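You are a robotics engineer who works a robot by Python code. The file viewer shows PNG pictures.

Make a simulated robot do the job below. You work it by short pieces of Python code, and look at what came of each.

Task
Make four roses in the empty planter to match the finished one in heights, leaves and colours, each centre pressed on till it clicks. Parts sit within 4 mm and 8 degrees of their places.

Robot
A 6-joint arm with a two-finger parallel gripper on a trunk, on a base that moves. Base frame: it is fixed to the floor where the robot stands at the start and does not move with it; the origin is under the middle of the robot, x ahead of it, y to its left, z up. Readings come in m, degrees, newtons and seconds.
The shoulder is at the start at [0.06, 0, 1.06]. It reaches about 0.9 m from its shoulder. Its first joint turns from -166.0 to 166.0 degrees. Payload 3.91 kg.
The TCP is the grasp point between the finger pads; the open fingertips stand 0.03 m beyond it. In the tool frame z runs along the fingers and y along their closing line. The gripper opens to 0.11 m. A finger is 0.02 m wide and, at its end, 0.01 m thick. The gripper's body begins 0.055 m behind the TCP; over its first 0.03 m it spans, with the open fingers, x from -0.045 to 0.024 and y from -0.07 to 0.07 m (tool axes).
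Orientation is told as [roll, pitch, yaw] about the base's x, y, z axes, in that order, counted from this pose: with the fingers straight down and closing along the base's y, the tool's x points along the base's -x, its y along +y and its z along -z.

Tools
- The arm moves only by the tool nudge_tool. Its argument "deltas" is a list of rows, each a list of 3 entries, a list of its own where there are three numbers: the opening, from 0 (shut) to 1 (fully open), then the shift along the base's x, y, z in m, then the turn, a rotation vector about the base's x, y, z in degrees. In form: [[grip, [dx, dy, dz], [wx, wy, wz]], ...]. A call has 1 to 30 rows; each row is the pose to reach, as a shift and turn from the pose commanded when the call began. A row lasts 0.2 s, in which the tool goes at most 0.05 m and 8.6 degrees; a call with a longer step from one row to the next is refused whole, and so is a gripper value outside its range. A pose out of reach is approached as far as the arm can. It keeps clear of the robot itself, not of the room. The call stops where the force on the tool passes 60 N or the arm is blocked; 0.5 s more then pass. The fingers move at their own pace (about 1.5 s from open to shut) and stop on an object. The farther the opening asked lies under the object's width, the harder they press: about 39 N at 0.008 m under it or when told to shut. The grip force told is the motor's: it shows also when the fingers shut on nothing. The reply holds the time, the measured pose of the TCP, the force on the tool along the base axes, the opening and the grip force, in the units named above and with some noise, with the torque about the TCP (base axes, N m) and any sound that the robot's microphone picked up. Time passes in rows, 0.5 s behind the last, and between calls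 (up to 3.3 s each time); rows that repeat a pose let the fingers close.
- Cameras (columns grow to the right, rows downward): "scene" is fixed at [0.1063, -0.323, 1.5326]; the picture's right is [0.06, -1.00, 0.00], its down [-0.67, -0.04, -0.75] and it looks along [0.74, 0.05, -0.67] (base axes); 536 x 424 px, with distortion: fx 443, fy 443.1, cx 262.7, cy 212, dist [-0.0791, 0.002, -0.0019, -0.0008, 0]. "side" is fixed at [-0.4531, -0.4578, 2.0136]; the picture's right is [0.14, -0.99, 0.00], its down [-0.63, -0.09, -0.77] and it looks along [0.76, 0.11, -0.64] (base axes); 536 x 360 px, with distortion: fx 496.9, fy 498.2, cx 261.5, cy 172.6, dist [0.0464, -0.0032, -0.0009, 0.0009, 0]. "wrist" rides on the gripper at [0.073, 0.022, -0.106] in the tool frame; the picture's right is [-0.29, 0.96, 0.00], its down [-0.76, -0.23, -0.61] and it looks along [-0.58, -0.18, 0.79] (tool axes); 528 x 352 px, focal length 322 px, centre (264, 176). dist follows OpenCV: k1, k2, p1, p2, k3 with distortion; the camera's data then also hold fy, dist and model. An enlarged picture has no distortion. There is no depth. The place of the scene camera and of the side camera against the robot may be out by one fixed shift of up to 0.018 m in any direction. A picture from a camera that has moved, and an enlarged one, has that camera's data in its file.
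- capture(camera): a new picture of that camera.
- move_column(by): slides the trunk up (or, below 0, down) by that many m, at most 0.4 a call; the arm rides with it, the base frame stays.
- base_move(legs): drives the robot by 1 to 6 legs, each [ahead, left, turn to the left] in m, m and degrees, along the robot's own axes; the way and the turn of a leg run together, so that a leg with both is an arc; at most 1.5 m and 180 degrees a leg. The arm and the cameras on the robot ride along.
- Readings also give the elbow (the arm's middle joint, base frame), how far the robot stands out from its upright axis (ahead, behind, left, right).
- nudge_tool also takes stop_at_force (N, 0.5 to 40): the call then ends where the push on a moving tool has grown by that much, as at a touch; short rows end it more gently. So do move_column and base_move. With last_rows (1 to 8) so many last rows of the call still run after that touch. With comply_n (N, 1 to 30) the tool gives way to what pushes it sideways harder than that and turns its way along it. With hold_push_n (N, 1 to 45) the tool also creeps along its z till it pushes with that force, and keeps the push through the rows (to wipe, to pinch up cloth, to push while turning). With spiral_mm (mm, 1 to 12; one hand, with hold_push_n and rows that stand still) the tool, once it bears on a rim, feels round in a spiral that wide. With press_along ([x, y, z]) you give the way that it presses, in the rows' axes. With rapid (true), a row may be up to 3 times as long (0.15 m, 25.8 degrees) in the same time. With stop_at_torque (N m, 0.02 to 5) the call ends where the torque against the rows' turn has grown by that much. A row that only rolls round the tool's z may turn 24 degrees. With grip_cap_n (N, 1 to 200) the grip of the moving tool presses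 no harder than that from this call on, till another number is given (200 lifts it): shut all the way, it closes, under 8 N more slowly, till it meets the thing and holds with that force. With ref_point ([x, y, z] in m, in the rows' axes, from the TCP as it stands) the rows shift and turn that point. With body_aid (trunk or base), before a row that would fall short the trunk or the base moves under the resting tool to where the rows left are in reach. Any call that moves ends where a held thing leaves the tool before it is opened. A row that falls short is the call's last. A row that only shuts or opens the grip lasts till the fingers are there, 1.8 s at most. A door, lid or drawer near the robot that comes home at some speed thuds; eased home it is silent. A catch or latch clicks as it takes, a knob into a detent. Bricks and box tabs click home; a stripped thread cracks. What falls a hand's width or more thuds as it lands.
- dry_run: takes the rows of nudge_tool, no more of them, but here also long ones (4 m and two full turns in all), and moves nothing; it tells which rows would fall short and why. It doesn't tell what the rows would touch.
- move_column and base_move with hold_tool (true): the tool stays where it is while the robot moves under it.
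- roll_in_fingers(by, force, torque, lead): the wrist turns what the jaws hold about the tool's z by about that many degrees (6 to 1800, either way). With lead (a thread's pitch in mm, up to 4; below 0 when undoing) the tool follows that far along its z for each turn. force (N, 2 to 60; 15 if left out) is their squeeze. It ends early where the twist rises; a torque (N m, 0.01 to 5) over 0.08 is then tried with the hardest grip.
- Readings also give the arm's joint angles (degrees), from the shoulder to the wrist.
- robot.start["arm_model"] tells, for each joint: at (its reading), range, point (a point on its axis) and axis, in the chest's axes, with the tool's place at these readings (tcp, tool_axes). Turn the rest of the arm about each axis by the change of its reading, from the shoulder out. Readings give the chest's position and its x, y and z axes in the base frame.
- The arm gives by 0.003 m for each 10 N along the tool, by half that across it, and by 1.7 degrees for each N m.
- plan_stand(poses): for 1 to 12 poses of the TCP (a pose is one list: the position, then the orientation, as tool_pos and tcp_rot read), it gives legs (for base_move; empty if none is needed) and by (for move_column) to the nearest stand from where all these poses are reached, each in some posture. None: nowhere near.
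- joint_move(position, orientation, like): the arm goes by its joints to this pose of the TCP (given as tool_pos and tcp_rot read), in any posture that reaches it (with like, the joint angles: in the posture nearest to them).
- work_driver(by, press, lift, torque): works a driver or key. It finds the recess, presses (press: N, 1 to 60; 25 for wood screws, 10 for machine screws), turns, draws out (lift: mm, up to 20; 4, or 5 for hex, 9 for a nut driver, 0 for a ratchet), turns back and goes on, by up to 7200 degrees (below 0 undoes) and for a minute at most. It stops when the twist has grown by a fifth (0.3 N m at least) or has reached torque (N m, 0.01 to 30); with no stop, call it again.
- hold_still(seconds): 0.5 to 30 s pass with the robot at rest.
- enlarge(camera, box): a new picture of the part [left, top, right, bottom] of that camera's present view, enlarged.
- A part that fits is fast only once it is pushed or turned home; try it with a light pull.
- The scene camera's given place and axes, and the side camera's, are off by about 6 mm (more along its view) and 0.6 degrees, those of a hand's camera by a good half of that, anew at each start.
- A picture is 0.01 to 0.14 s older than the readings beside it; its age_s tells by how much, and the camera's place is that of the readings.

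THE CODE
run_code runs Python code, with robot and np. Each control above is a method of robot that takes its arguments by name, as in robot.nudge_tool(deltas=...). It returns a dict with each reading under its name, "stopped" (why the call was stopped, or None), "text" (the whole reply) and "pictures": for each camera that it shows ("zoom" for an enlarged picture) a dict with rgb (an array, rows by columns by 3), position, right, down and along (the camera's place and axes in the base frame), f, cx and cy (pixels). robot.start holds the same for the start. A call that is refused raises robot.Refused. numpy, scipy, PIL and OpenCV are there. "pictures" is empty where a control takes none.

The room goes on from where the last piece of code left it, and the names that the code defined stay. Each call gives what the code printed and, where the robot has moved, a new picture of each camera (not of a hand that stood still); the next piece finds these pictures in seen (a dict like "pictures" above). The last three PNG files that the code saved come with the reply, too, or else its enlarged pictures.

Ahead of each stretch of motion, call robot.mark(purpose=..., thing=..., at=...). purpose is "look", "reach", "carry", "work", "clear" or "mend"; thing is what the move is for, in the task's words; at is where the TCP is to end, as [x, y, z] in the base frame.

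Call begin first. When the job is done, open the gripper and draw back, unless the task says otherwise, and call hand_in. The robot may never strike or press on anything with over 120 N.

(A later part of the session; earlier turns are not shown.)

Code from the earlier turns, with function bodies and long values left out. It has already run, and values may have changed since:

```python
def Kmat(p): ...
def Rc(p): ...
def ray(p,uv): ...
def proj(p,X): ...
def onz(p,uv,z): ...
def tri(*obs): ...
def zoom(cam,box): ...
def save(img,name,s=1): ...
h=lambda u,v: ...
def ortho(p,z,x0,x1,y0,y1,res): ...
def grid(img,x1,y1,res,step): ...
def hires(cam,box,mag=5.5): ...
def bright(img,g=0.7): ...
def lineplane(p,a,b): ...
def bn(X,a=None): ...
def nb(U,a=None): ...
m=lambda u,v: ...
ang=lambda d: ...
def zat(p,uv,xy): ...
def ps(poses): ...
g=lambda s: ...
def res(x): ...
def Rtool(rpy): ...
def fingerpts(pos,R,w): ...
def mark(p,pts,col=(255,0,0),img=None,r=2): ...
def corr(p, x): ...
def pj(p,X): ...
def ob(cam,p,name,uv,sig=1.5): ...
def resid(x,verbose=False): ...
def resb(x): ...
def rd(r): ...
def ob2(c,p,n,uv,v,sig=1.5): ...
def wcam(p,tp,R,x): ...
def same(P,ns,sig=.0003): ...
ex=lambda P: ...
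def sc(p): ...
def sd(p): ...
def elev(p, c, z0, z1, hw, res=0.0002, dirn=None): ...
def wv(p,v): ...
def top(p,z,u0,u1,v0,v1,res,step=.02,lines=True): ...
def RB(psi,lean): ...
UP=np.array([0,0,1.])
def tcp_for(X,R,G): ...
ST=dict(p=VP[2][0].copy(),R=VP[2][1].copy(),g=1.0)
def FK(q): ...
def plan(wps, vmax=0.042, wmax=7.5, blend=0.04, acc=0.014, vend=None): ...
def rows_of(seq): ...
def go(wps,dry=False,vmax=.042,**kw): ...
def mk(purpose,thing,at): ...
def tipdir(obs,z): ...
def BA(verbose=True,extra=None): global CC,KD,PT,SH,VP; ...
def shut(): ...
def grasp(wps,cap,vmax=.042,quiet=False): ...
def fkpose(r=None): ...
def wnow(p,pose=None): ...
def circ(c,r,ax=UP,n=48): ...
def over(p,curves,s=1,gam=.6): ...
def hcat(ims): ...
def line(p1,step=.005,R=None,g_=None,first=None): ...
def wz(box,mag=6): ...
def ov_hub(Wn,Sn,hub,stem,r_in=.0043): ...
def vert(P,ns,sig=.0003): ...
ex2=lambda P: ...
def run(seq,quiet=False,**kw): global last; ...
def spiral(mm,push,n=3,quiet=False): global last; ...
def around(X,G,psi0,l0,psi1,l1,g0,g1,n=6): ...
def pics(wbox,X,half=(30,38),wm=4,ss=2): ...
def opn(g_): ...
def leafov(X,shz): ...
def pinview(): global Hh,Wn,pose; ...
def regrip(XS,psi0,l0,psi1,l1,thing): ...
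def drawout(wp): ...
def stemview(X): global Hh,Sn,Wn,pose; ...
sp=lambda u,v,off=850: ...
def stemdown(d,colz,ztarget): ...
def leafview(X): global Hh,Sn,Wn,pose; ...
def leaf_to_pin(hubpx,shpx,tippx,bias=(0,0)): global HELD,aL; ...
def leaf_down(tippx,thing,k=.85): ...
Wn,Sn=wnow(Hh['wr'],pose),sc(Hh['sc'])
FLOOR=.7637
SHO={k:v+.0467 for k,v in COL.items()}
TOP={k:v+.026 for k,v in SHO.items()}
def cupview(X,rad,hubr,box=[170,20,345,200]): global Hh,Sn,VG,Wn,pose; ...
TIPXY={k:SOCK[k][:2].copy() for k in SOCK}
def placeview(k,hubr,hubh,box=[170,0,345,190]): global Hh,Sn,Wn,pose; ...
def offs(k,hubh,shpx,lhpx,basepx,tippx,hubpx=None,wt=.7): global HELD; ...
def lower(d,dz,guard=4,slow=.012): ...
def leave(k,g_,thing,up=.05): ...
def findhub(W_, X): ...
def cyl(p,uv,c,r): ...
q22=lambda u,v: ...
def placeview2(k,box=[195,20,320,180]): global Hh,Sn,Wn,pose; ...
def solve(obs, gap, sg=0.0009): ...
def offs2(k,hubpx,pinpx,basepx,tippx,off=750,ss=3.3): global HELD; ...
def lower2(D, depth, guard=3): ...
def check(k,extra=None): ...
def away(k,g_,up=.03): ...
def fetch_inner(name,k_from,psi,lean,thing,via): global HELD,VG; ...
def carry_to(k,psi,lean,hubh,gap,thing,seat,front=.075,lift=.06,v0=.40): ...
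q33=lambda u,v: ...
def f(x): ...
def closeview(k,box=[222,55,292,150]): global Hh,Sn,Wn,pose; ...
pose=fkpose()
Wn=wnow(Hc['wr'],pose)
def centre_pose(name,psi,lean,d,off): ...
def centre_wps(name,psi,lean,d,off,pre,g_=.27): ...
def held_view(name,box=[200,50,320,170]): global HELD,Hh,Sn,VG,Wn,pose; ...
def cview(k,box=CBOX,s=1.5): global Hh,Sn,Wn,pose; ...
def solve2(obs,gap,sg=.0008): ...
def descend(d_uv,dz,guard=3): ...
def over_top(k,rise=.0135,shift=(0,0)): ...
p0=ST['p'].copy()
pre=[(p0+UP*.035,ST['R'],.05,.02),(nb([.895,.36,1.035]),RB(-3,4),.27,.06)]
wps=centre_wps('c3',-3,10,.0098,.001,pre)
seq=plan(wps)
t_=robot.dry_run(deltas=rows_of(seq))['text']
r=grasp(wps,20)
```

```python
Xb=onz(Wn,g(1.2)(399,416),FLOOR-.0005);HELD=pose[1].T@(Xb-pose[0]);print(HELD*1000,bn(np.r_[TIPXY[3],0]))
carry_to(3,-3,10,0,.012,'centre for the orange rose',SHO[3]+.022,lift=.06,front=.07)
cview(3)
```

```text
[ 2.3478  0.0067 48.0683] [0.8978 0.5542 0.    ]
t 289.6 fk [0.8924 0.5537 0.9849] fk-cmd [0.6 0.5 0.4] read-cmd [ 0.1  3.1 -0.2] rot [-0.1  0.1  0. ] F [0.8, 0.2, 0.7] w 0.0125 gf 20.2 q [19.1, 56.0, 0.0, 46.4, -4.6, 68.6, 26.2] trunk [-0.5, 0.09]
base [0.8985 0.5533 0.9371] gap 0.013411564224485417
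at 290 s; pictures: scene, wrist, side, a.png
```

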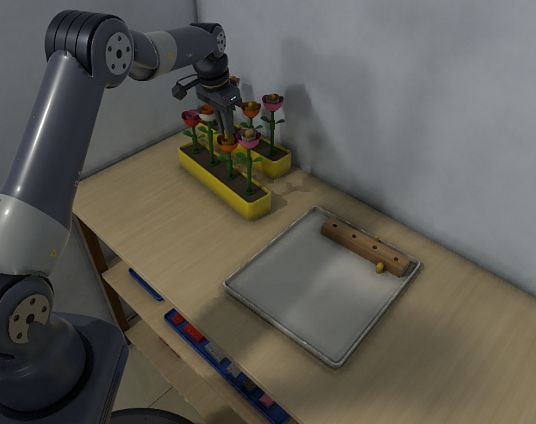

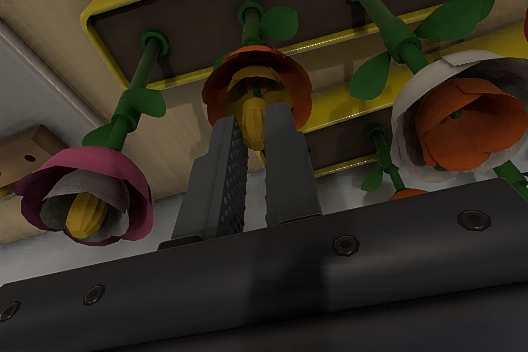

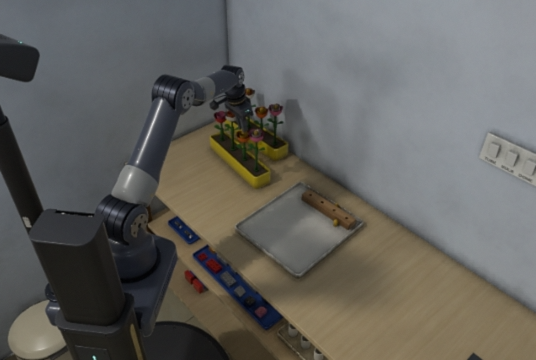

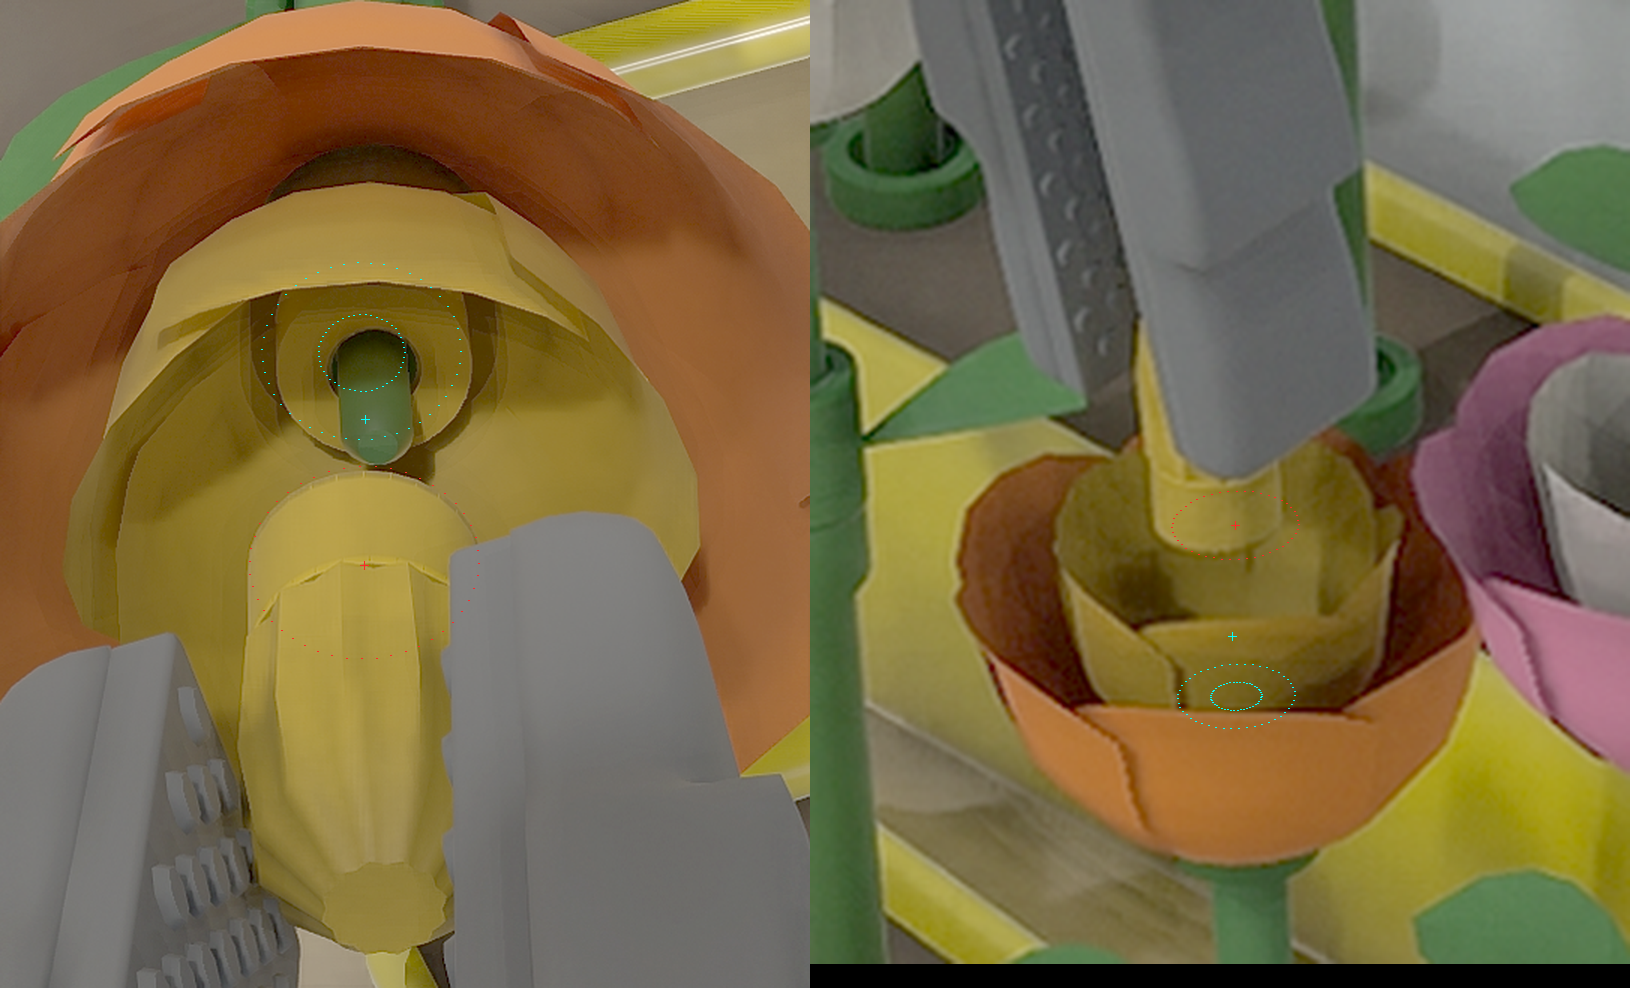

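```python
B=pose[0]+pose[1]@HELD;Tt=onz(Wn,g(1.5)(379,446),TOP[3]);print(bn(Tt),bn(Tt-B)*1000)
Hb=onz(Wn,g(1.5)(374,367),TOP[3]-.0072);print('hub',bn(Hb));TH=Tt-Hb
B2=onz(Sn,g(4)(1218-810,519),B[2]);T2=onz(Sn,g(4)(1234-810,634),TOP[3]);print(bn(B2),bn(T2),bn(T2-B2)*1000)
D=solve2([(Wn,B,Tt,.0003,.0003),(Sn,B2,T2,.0004,.0008)],B[2]-TOP[3])
d_=bn(D);assert np.abs(d_[:2]).max()<.004
r=descend((d_[0]-.0003,d_[1]+.0003),-D[2]-.0028);cview(3)
```

```text
[0.8998 0.5543 0.9237] [  1.3633   0.9212 -13.4116]
hub [0.899  0.5545 0.9165]
[0.898  0.5554 0.9371] [0.8982 0.5544 0.9237] [  0.2805  -1.0304 -13.4116]
tip-base [  1.7303   0.7441 -14.0146] sd [0.3513 0.3057 0.5205] res [-0.7538  0.1951 -0.0045 -0.0958  0.9013]
t 290.6 fk [0.8951 0.5534 0.9732] fk-cmd [ 1.8 -1.  -0. ] read-cmd [ 1.9  1.  -0.9] rot [-0.2  0.1  0. ] F [0.7, -0.1, 0.5] w 0.0125 gf 20.1 q [19.2, 57.1, 0.0, 46.4, -4.7, 67.5, 26.2] trunk [-0.5, 0.09]
base [0.9011 0.5529 0.9255] gap 0.001764686815344696
at 291 s; pictures: scene, wrist, side, a.png
```

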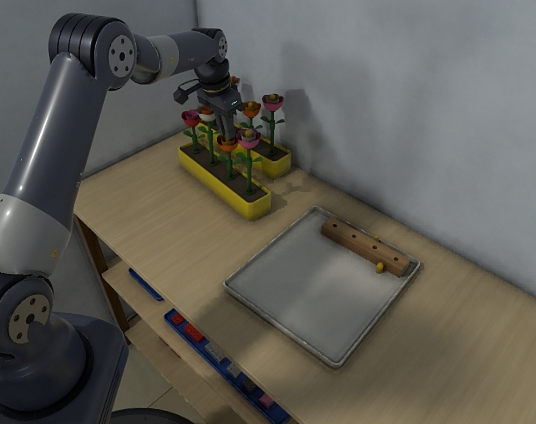

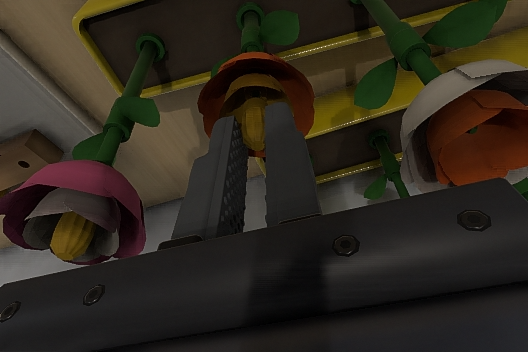

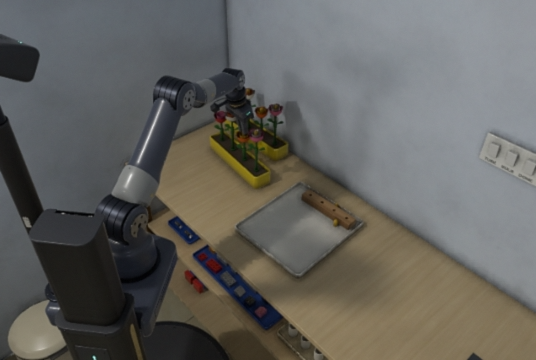

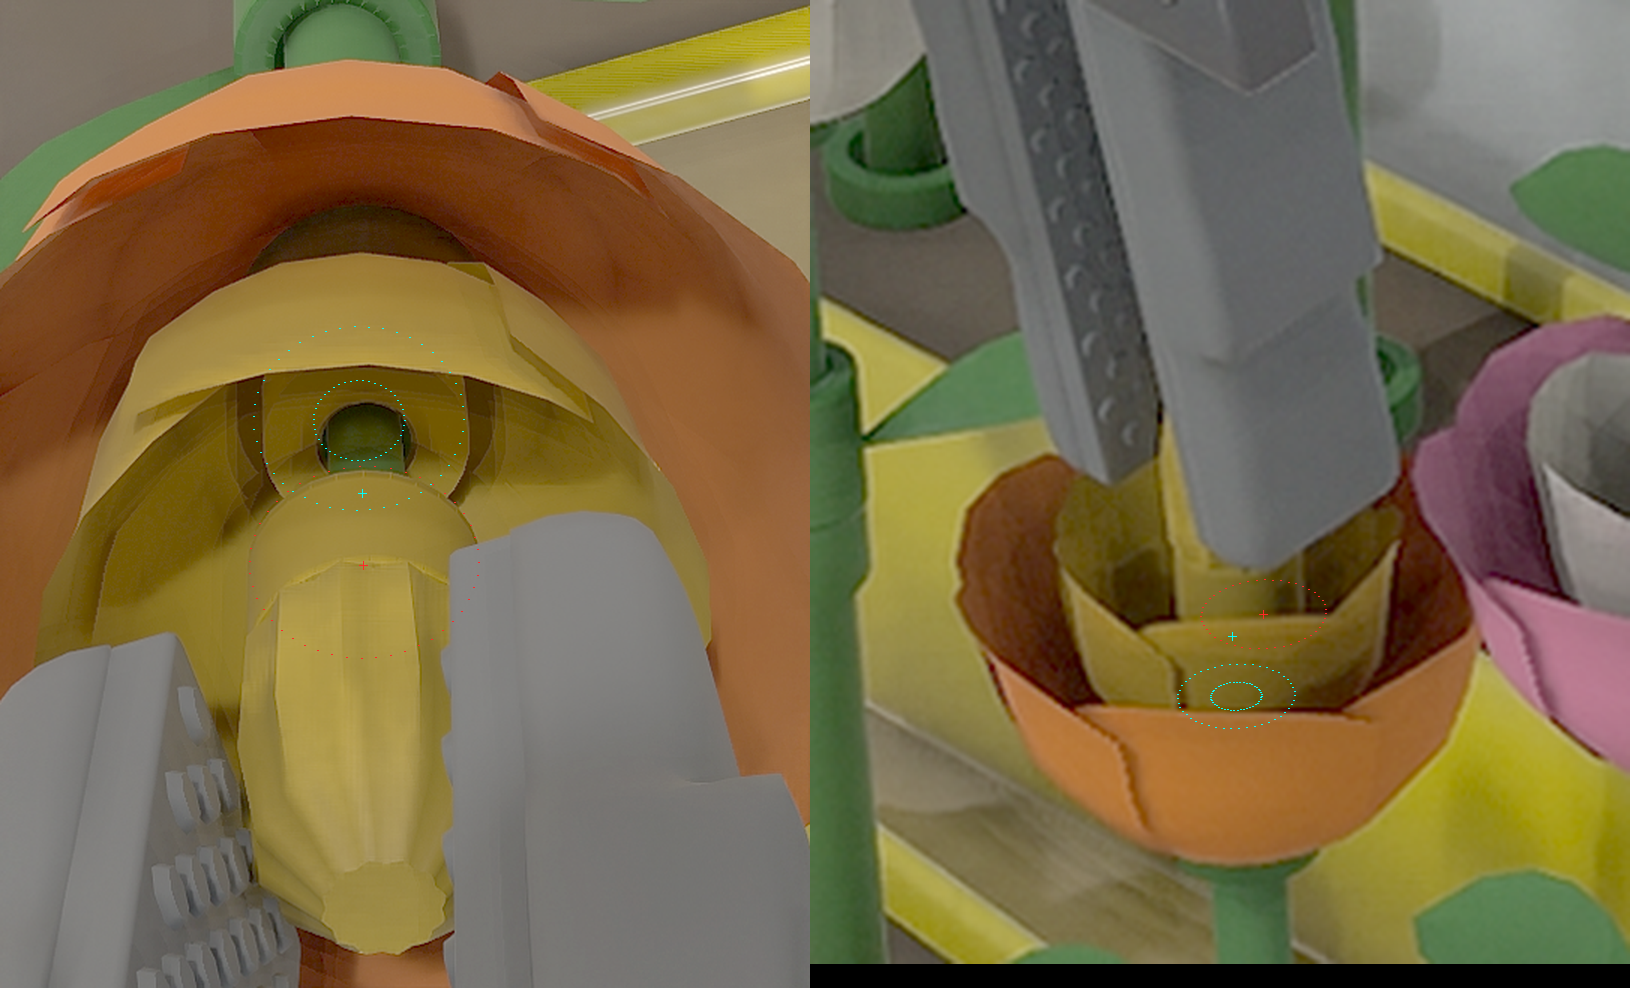

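```python
B=pose[0]+pose[1]@HELD;Tt=onz(Wn,g(1.5)(366,444),TOP[3]-.0072)+TH;print(bn(Tt),bn(Tt-B)*1000)
B2=onz(Sn,g(4)(1241-810,608),B[2]);T2=onz(Sn,g(4)(1234-810,634),TOP[3]);print(bn(B2),bn(T2),bn(T2-B2)*1000)
D=solve2([(Wn,B,Tt,.0003,.0003),(Sn,B2,T2,.0004,.0008)],B[2]-TOP[3])
```

```text
[0.9002 0.5537 0.9237] [-0.8878  0.818  -1.7647]
[0.9002 0.5553 0.9255] [0.8982 0.5544 0.9237] [-1.9932 -0.9889 -1.7647]
tip-base [-0.5912  0.668  -2.2823] sd [0.3518 0.3084 0.5154] res [-0.647   0.1733 -0.0844 -0.0027  0.9212]
at 291 s; pictures: none, as the robot has not moved
```

```python
p0=ST['p'].copy();z0=fkpose()[0][2]
r=run([(p0-UP*z,ST['R'],0) for z in (.0009,.0018,.0027,.0036,.0046,.0056,.0066)],stop_at_force=3);print('down',z0-fkpose()[0][2])
cview(3)
```

```text
t 292.3 fk [0.8941 0.5543 0.9667] fk-cmd [ 0.9 -0.   0. ] read-cmd [ 0.1  0.7 -2.2] rot [-0.1  0.1  0. ] F [-0.2, 0.4, 0.2] w 0.0125 gf 20.4 q [19.1, 57.4, 0.0, 47.0, -4.7, 66.6, 26.4] trunk [-0.5, 0.09]
down 0.006531591287604499
base [0.9002 0.5539 0.9189] gap -0.004768032752511586
at 292 s; pictures: scene, wrist, side, a.png
```

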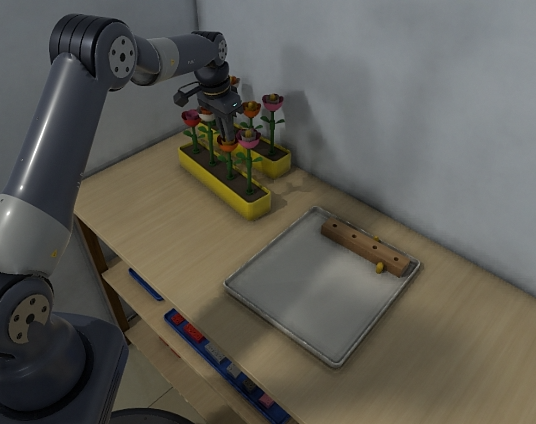

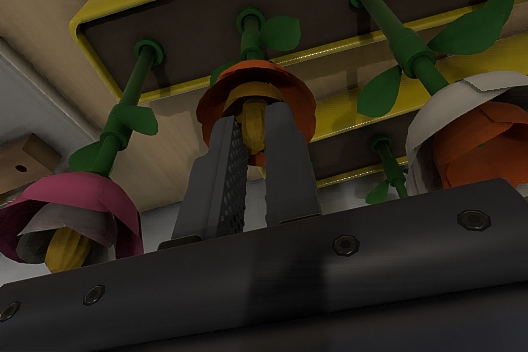

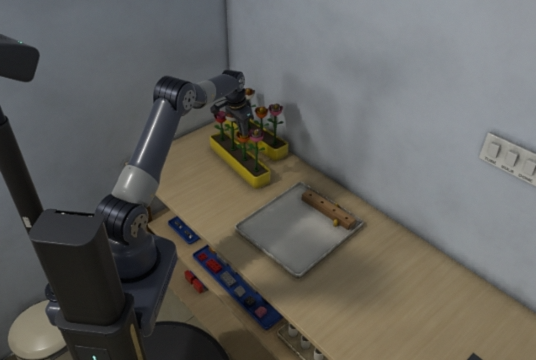

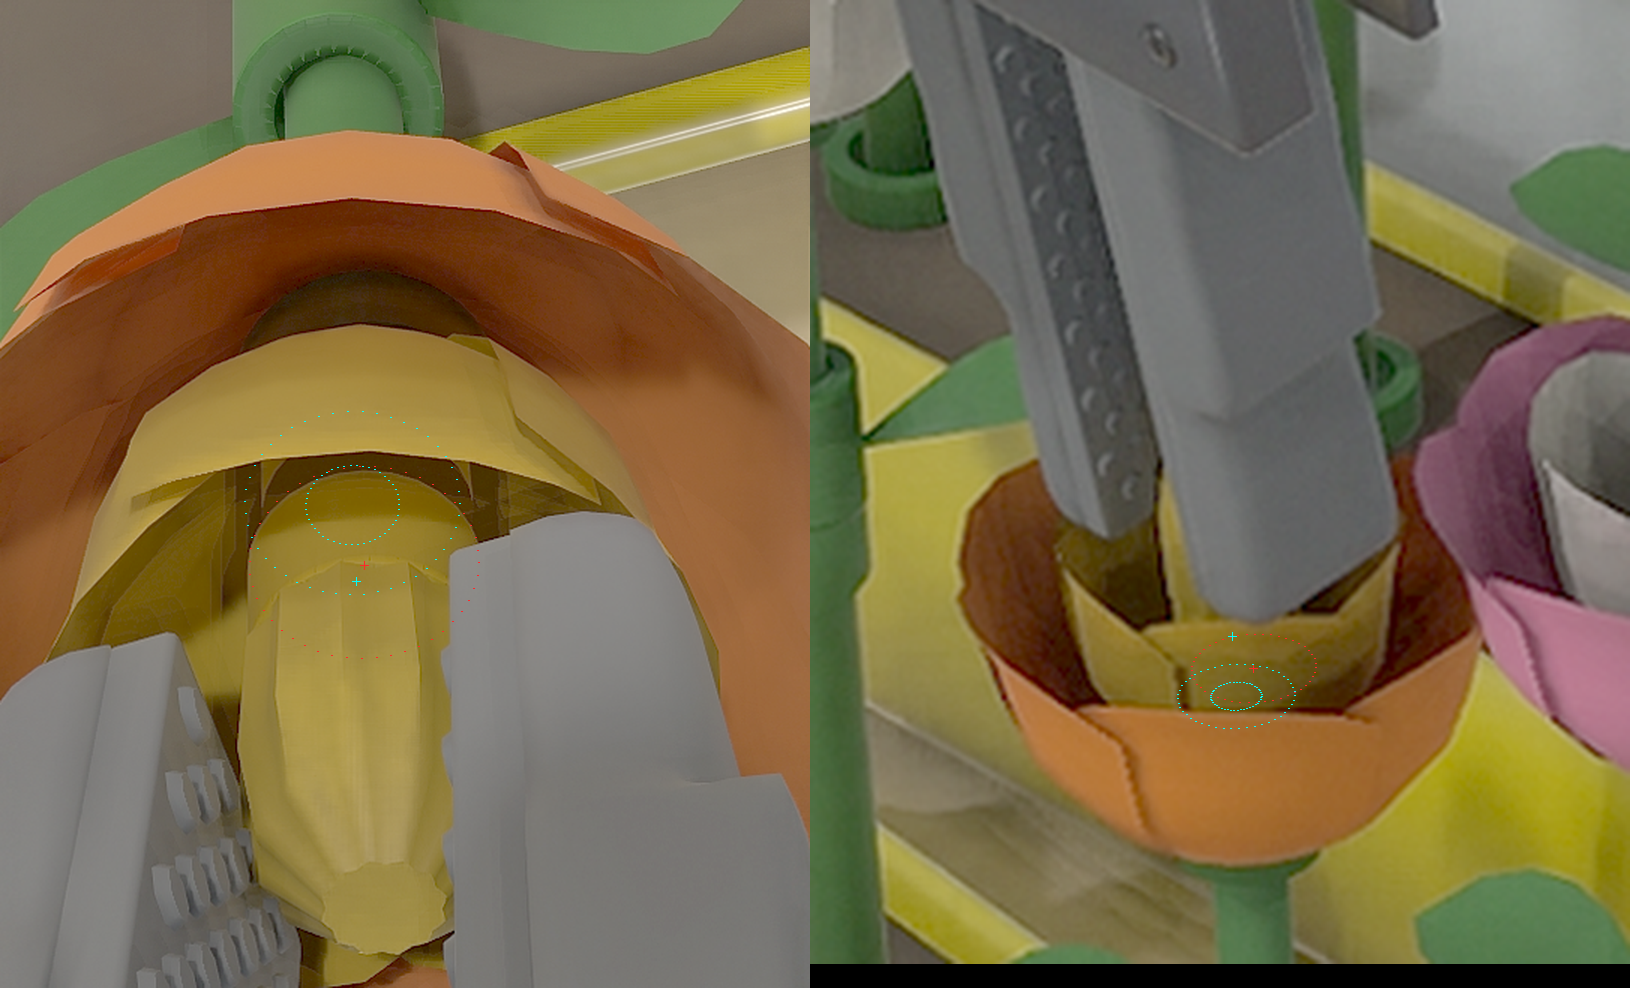

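```python
mk('work','centre of the orange rose',ST['p']+UP*.005)
r=over_top(3,rise=.0125,shift=(-.0003,0));Hc=check(3)
```

```text
t 294.6 fk [0.8949 0.5544 0.9791] fk-cmd [1.9 0.  0. ] read-cmd [0.9 1.1 0.1] rot [-0.1  0.3  0.1] F [-1.6, -0.7, -0.4] w 0.001 gf 0.0 q [19.1, 56.9, 0.0, 45.7, -4.7, 68.6, 26.2] trunk [-0.5, 0.09]
at 295 s; pictures: scene, wrist, side, a.png
```

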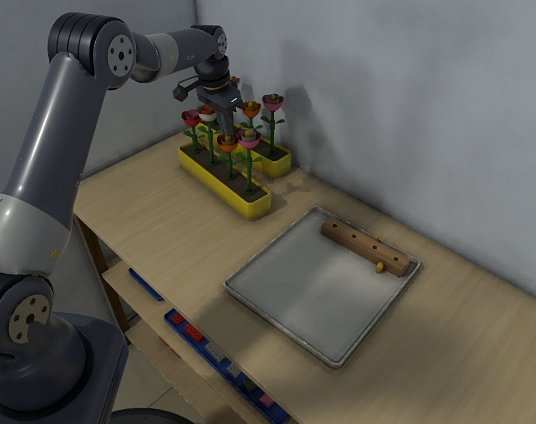

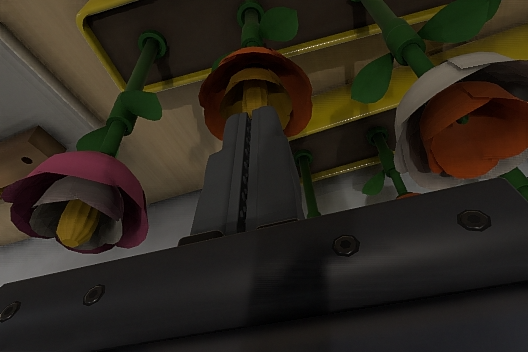

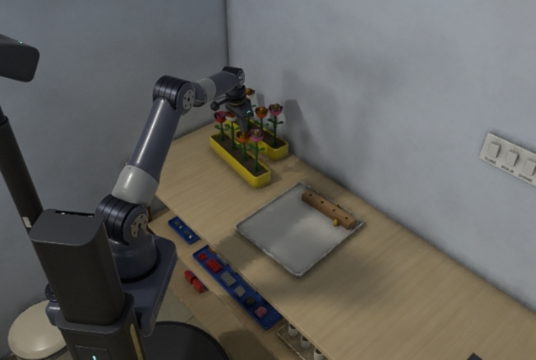

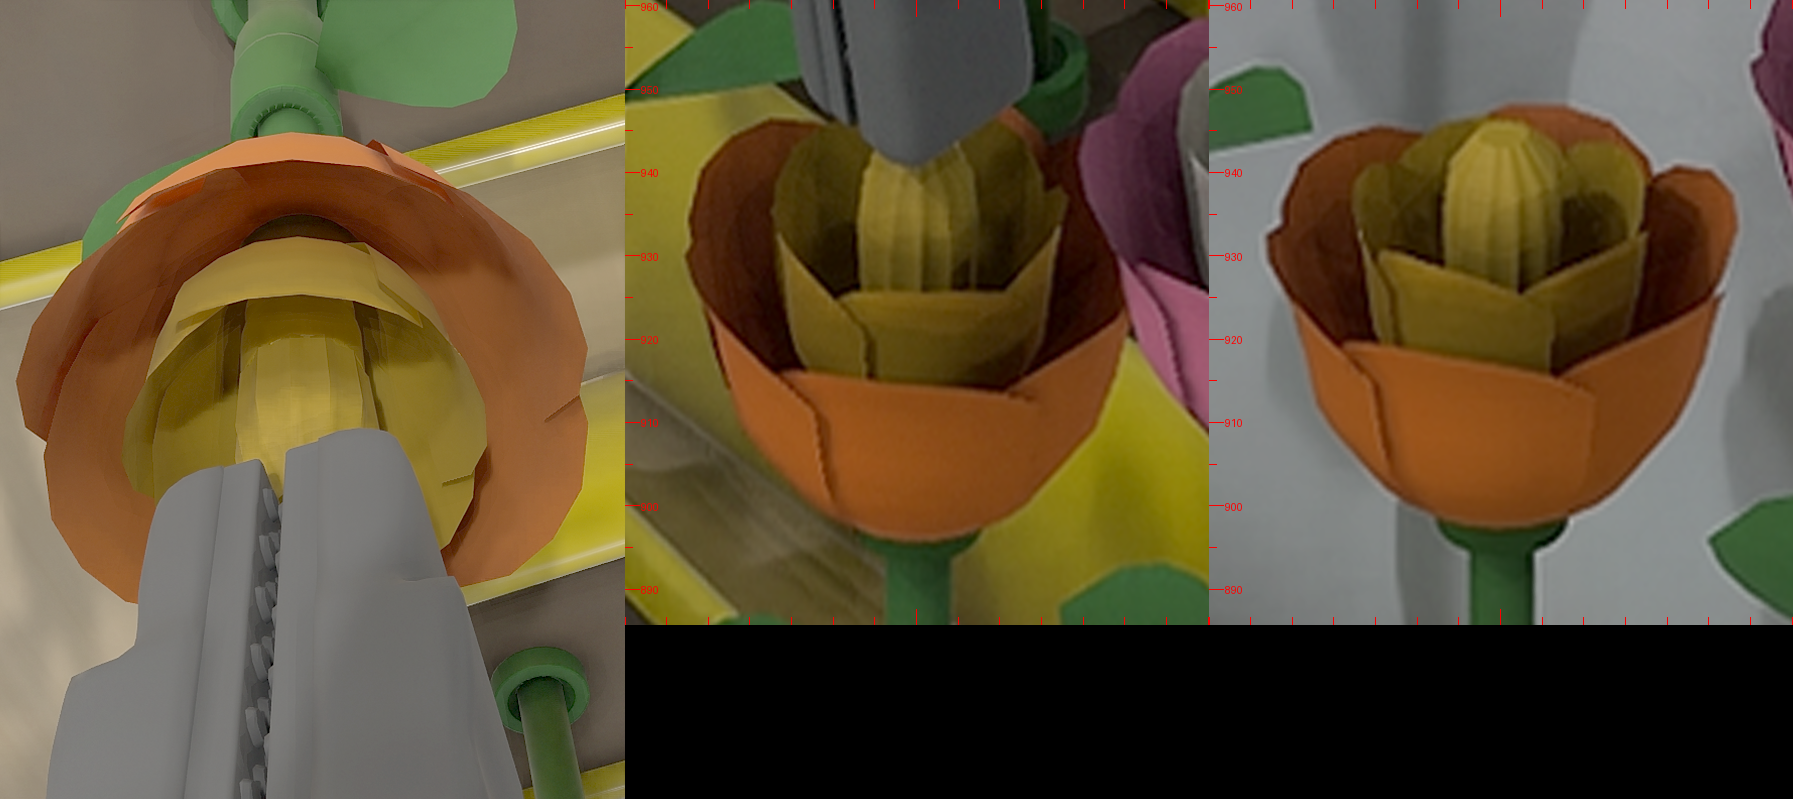

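```python
def press(depth,F=16):
    p0=ST['p'].copy();zs=[.003]+list(np.linspace(.005,depth,5))
    r=run([(p0-UP*z,ST['R'],0) for z in zs],stop_at_force=F);print([l for l in r['text'].split('\n') if 'heard' in l]);return r
r=press(.0128);Hc=check(3)
```

```text
t 296.1 fk [0.8944 0.554  0.9727] fk-cmd [ 1.5 -0.3  6.3] read-cmd [0.5 2.2 6.4] rot [-0.3  0.   0.1] F [-0.8, 0.4, 10.5] w 0.001 gf 0.1 q [19.1, 57.0, 0.0, 46.7, -4.8, 67.2, 26.3] trunk [-0.5, 0.09]
['heard: snap']
['heard: snap']
at 296 s; pictures: scene, wrist, side, a.png
```

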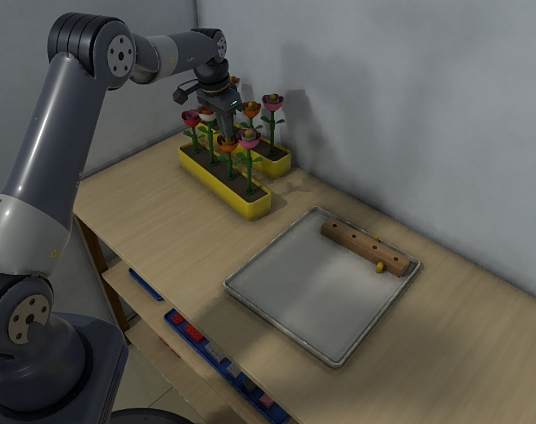

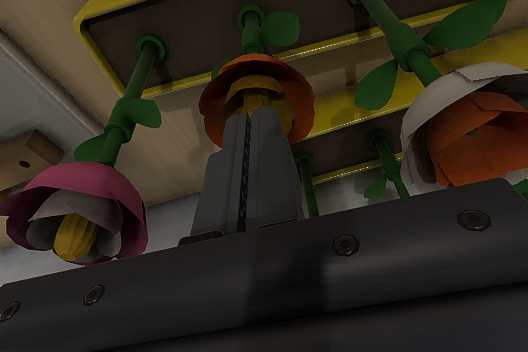

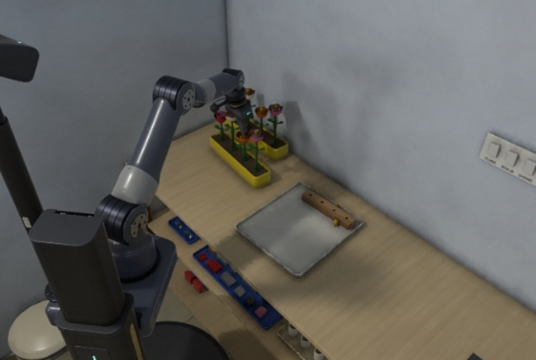

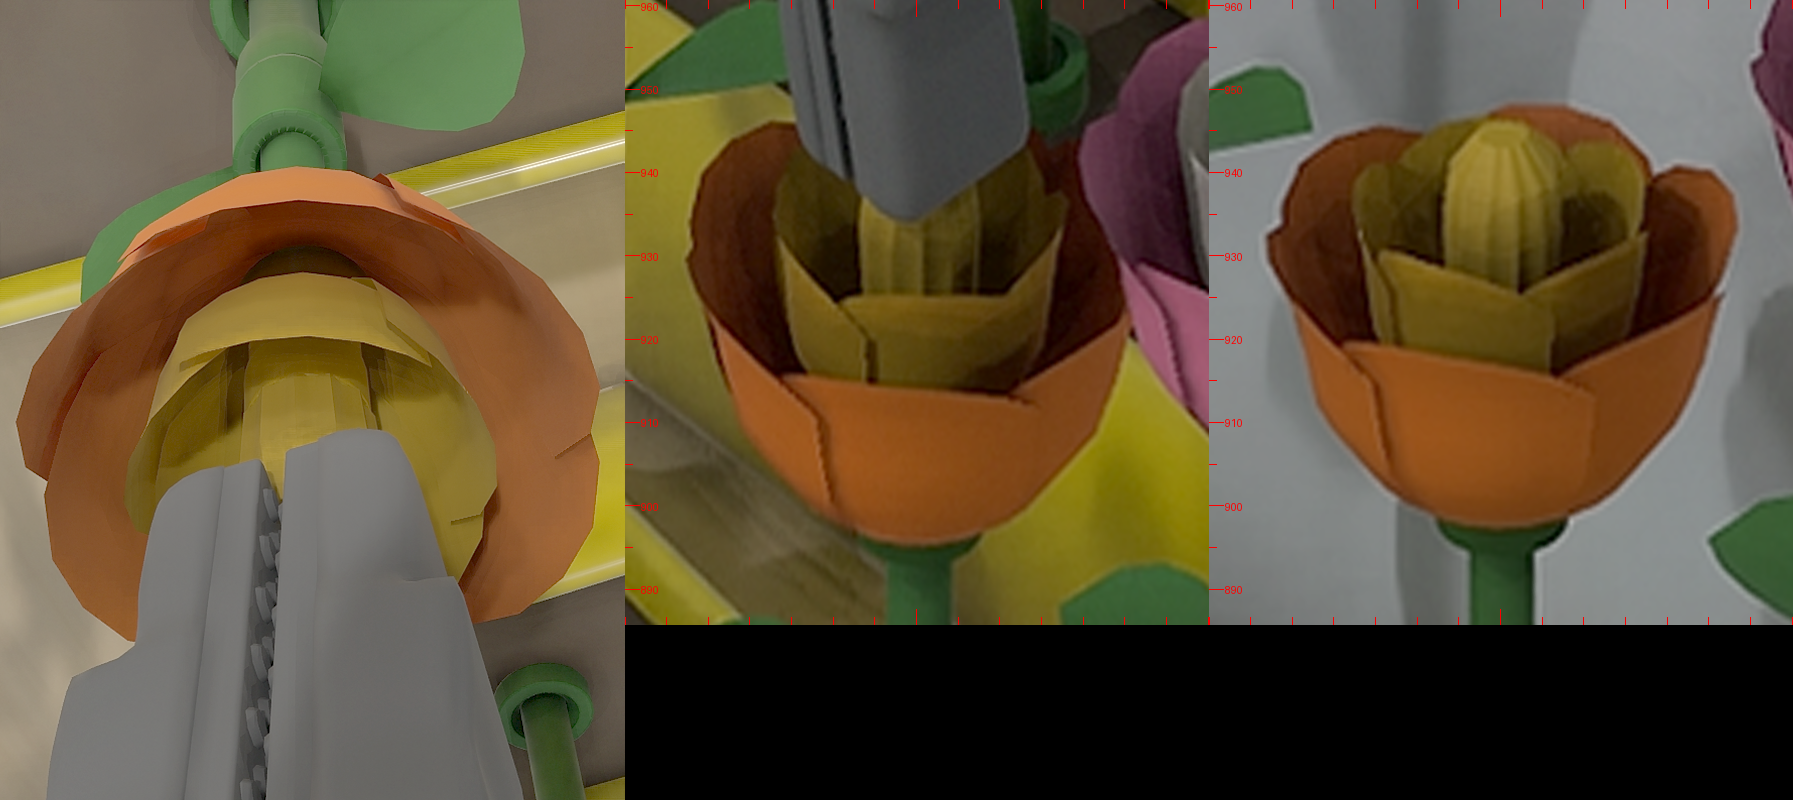

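```python
p0=ST['p'].copy();b=bn(p0)
pre=[(nb([b[0],b[1],1.055]),ST['R'],.03,.028),(nb([.90,.37,1.045]),RB(1,10),.27,.05)]
wps=centre_wps('c2',3.4,10,.0092,.0008,pre)
seq=plan(wps);print(np.round([bn(s[0]) for s in seq],3))
t_=robot.dry_run(deltas=rows_of(seq))['text'];print(t_);assert 'every row' in t_
# the same lean at rose 2
pz=tcp_for(np.r_[TIPXY[2],TOP[2]+.036],RB(3.4,10),[.002,0,.048]);print(robot.dry_run(deltas=rows_of([(pz,RB(3.4,10),0)]))['text'])
```

```text
[[0.893 0.554 0.975]
 [0.893 0.554 0.997]
 [0.893 0.554 1.032]
 [0.894 0.525 1.053]
 [0.896 0.483 1.051]
 [0.897 0.442 1.049]
 [0.899 0.401 1.046]
 [0.902 0.362 1.034]
 [0.906 0.326 1.014]
 [0.911 0.293 0.99 ]
 [0.915 0.259 0.967]
 [0.92  0.225 0.943]
 [0.924 0.192 0.919]
 [0.929 0.158 0.896]
 [0.933 0.129 0.874]
 [0.935 0.113 0.85 ]
 [0.935 0.112 0.829]
 [0.935 0.112 0.817]
 [0.935 0.112 0.813]]
every row is in reach
every row is in reach
at 296 s; pictures: scene, wrist, side
```

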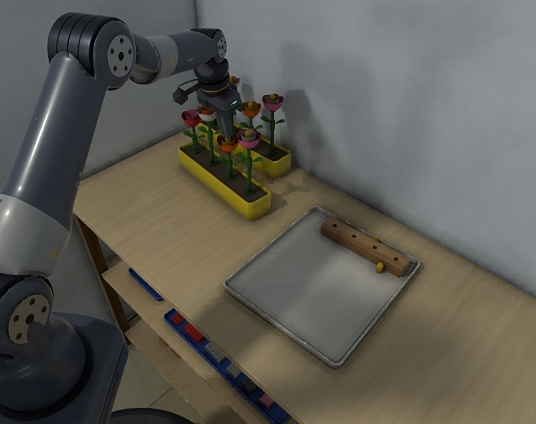

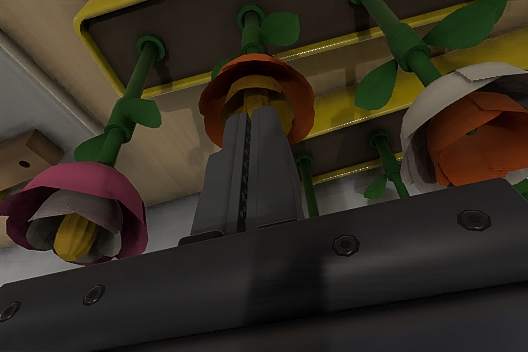

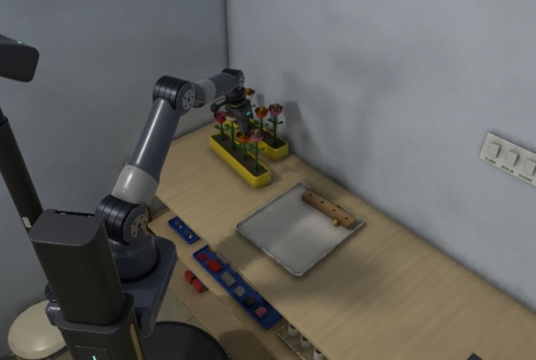

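```python
mk('reach','centre for the white rose',wps[-1][0])
r=grasp(wps,20);held_view('c2')
```

```text
t 302.0 fk [0.9344 0.1129 0.8133] fk-cmd [-0.9  0.9  0.4] read-cmd [-0.6  1.3 -0.9] rot [-0.2  0.2 -0.3] F [-0.6, 0.3, 0.1] w 0.0123 gf 17.7 q [60.8, 76.2, 0.0, 37.1, 4.3, 57.5, -24.9] trunk [-0.5, 0.09]
['mean force: [0.09, -0.04, -0.18]']
HELD [ 3.3893 -0.7091 49.7922]
at 302 s; pictures: scene, wrist, side, a.png
```

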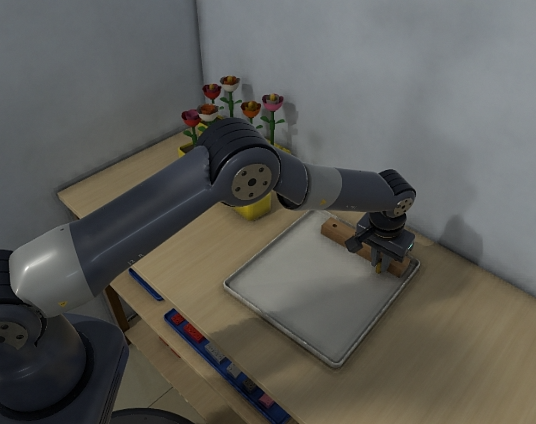

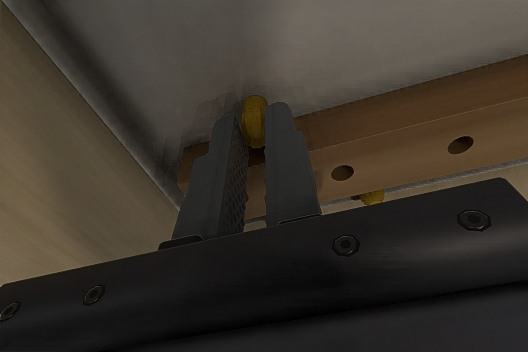

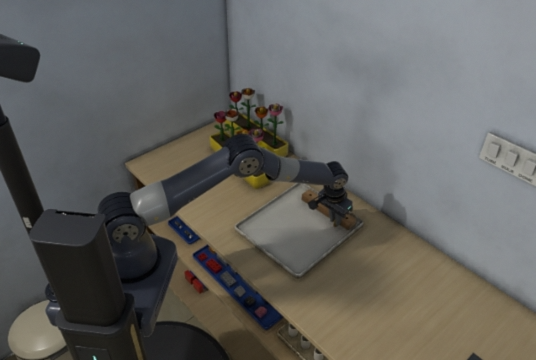

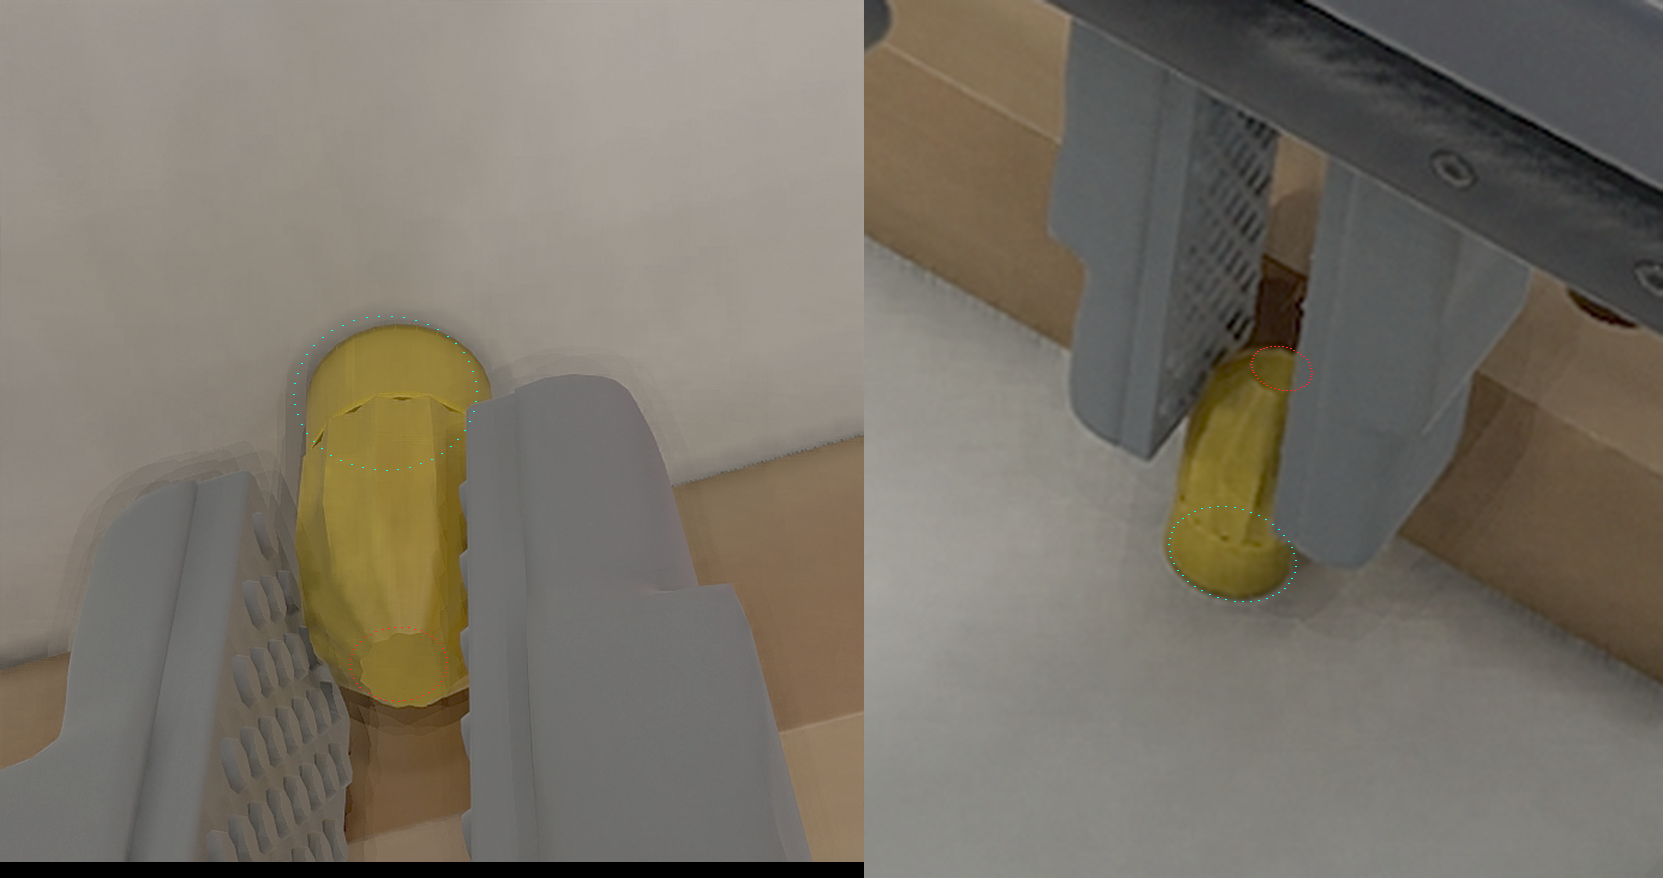

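```python
Xb=onz(Wn,g(1.2)(398,401),FLOOR+.0003);HELD=pose[1].T@(Xb-pose[0]);print(HELD*1000,bn(np.r_[TIPXY[2],0]))
TIPXY[2]=nb([.9058,.6338,0])[:2]
carry_to(2,3.4,10,0,.012,'centre for the white rose',SHO[2]+.022,lift=.06,front=.06,v0=.39)
cview(2)
```

```text
[ 2.8111  0.0355 49.5859] [0.9054 0.6333 0.    ]
t 307.3 fk [0.9014 0.6326 1.0361] fk-cmd [1.5 0.4 0.1] read-cmd [ 1.7  2.4 -0.9] rot [-0.   0.3 -0.4] F [-0.2, -0.9, -0.4] w 0.0123 gf 17.6 q [13.2, 62.9, 0.0, 24.4, -4.3, 83.9, 24.9] trunk [-0.5, 0.09]
base [0.9071 0.6328 0.9868] gap 0.013083701474319809
at 307 s; pictures: scene, wrist, side, a.png
```

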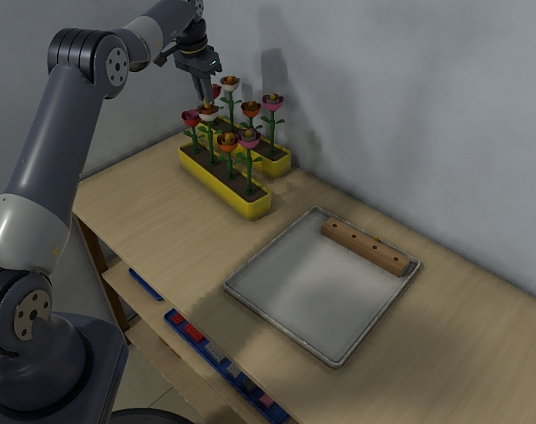

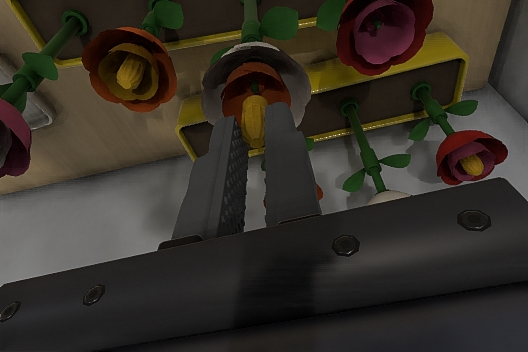

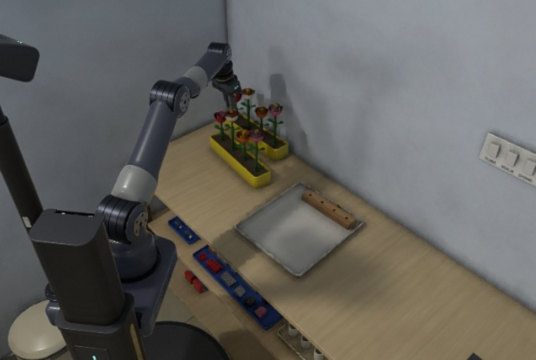

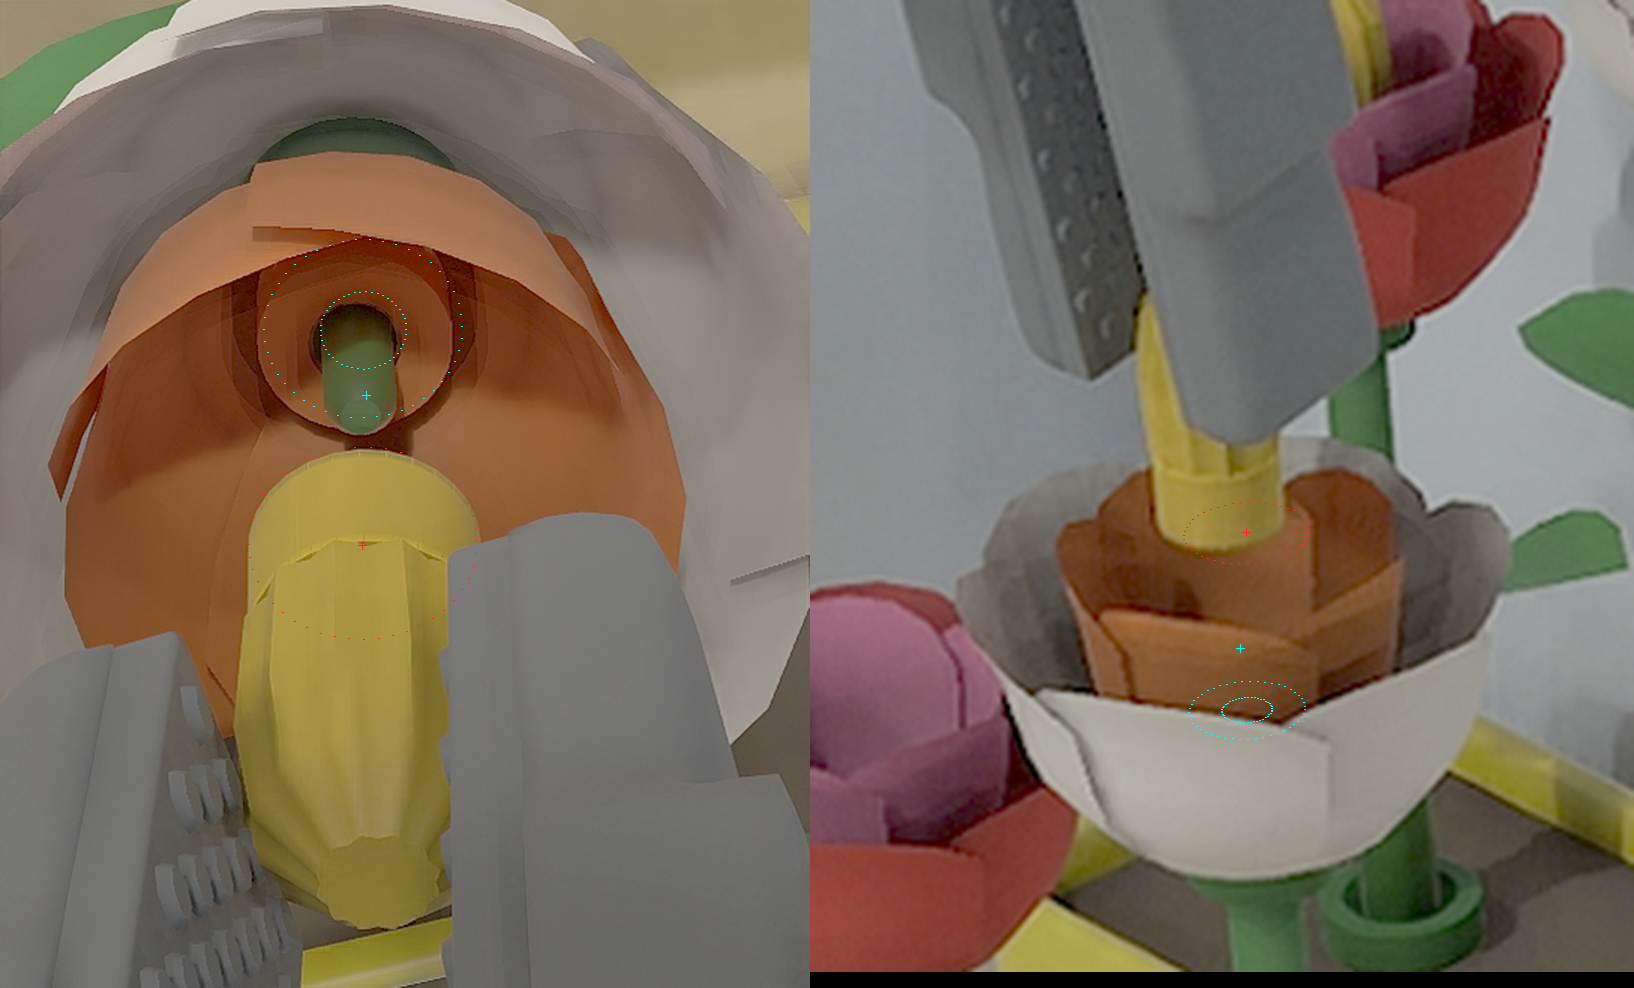

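```python
B=pose[0]+pose[1]@HELD;Tt=onz(Wn,g(1.5)(361,413),TOP[2]);print(bn(Tt),bn(Tt-B)*1000)
Hb=onz(Wn,g(1.5)(355,342),TOP[2]-.0072);print('hub',bn(Hb));TH=Tt-Hb
B2=onz(Sn,g(4)(1221-810,519),B[2]);T2=onz(Sn,g(4)(1241-810,647),TOP[2]);print(bn(B2),bn(T2),bn(T2-B2)*1000)
D=solve2([(Wn,B,Tt,.0003,.0003),(Sn,B2,T2,.0004,.0008)],B[2]-TOP[2])
d_=bn(D);assert np.abs(d_[:2]).max()<.004
r=descend((d_[0]-.0003,d_[1]+.0003),-D[2]-.0028);cview(2)
```

```text
[0.9068 0.6332 0.9737] [ -0.2586   0.37   -13.0837]
hub [0.9064 0.6331 0.9665]
[0.9071 0.6369 0.9868] [0.9059 0.6339 0.9737] [ -1.2305  -2.9183 -13.0837]
tip-base [  0.6726   0.0556 -14.2763] sd [0.3627 0.2952 0.5218] res [-1.4908  0.3745  0.5469 -0.7657  0.7877]
t 308.3 fk [0.9011 0.6325 1.0238] fk-cmd [ 0.8 -0.  -0.7] read-cmd [-0.3  1.3 -0.8] rot [-0.   0.3 -0.3] F [0.4, 0.5, -0.1] w 0.0123 gf 18.1 q [13.2, 63.0, 0.0, 26.3, -4.3, 81.9, 25.0] trunk [-0.5, 0.09]
base [0.9068 0.6327 0.9745] gap 0.0007883609024984528
at 308 s; pictures: scene, wrist, side, a.png
```

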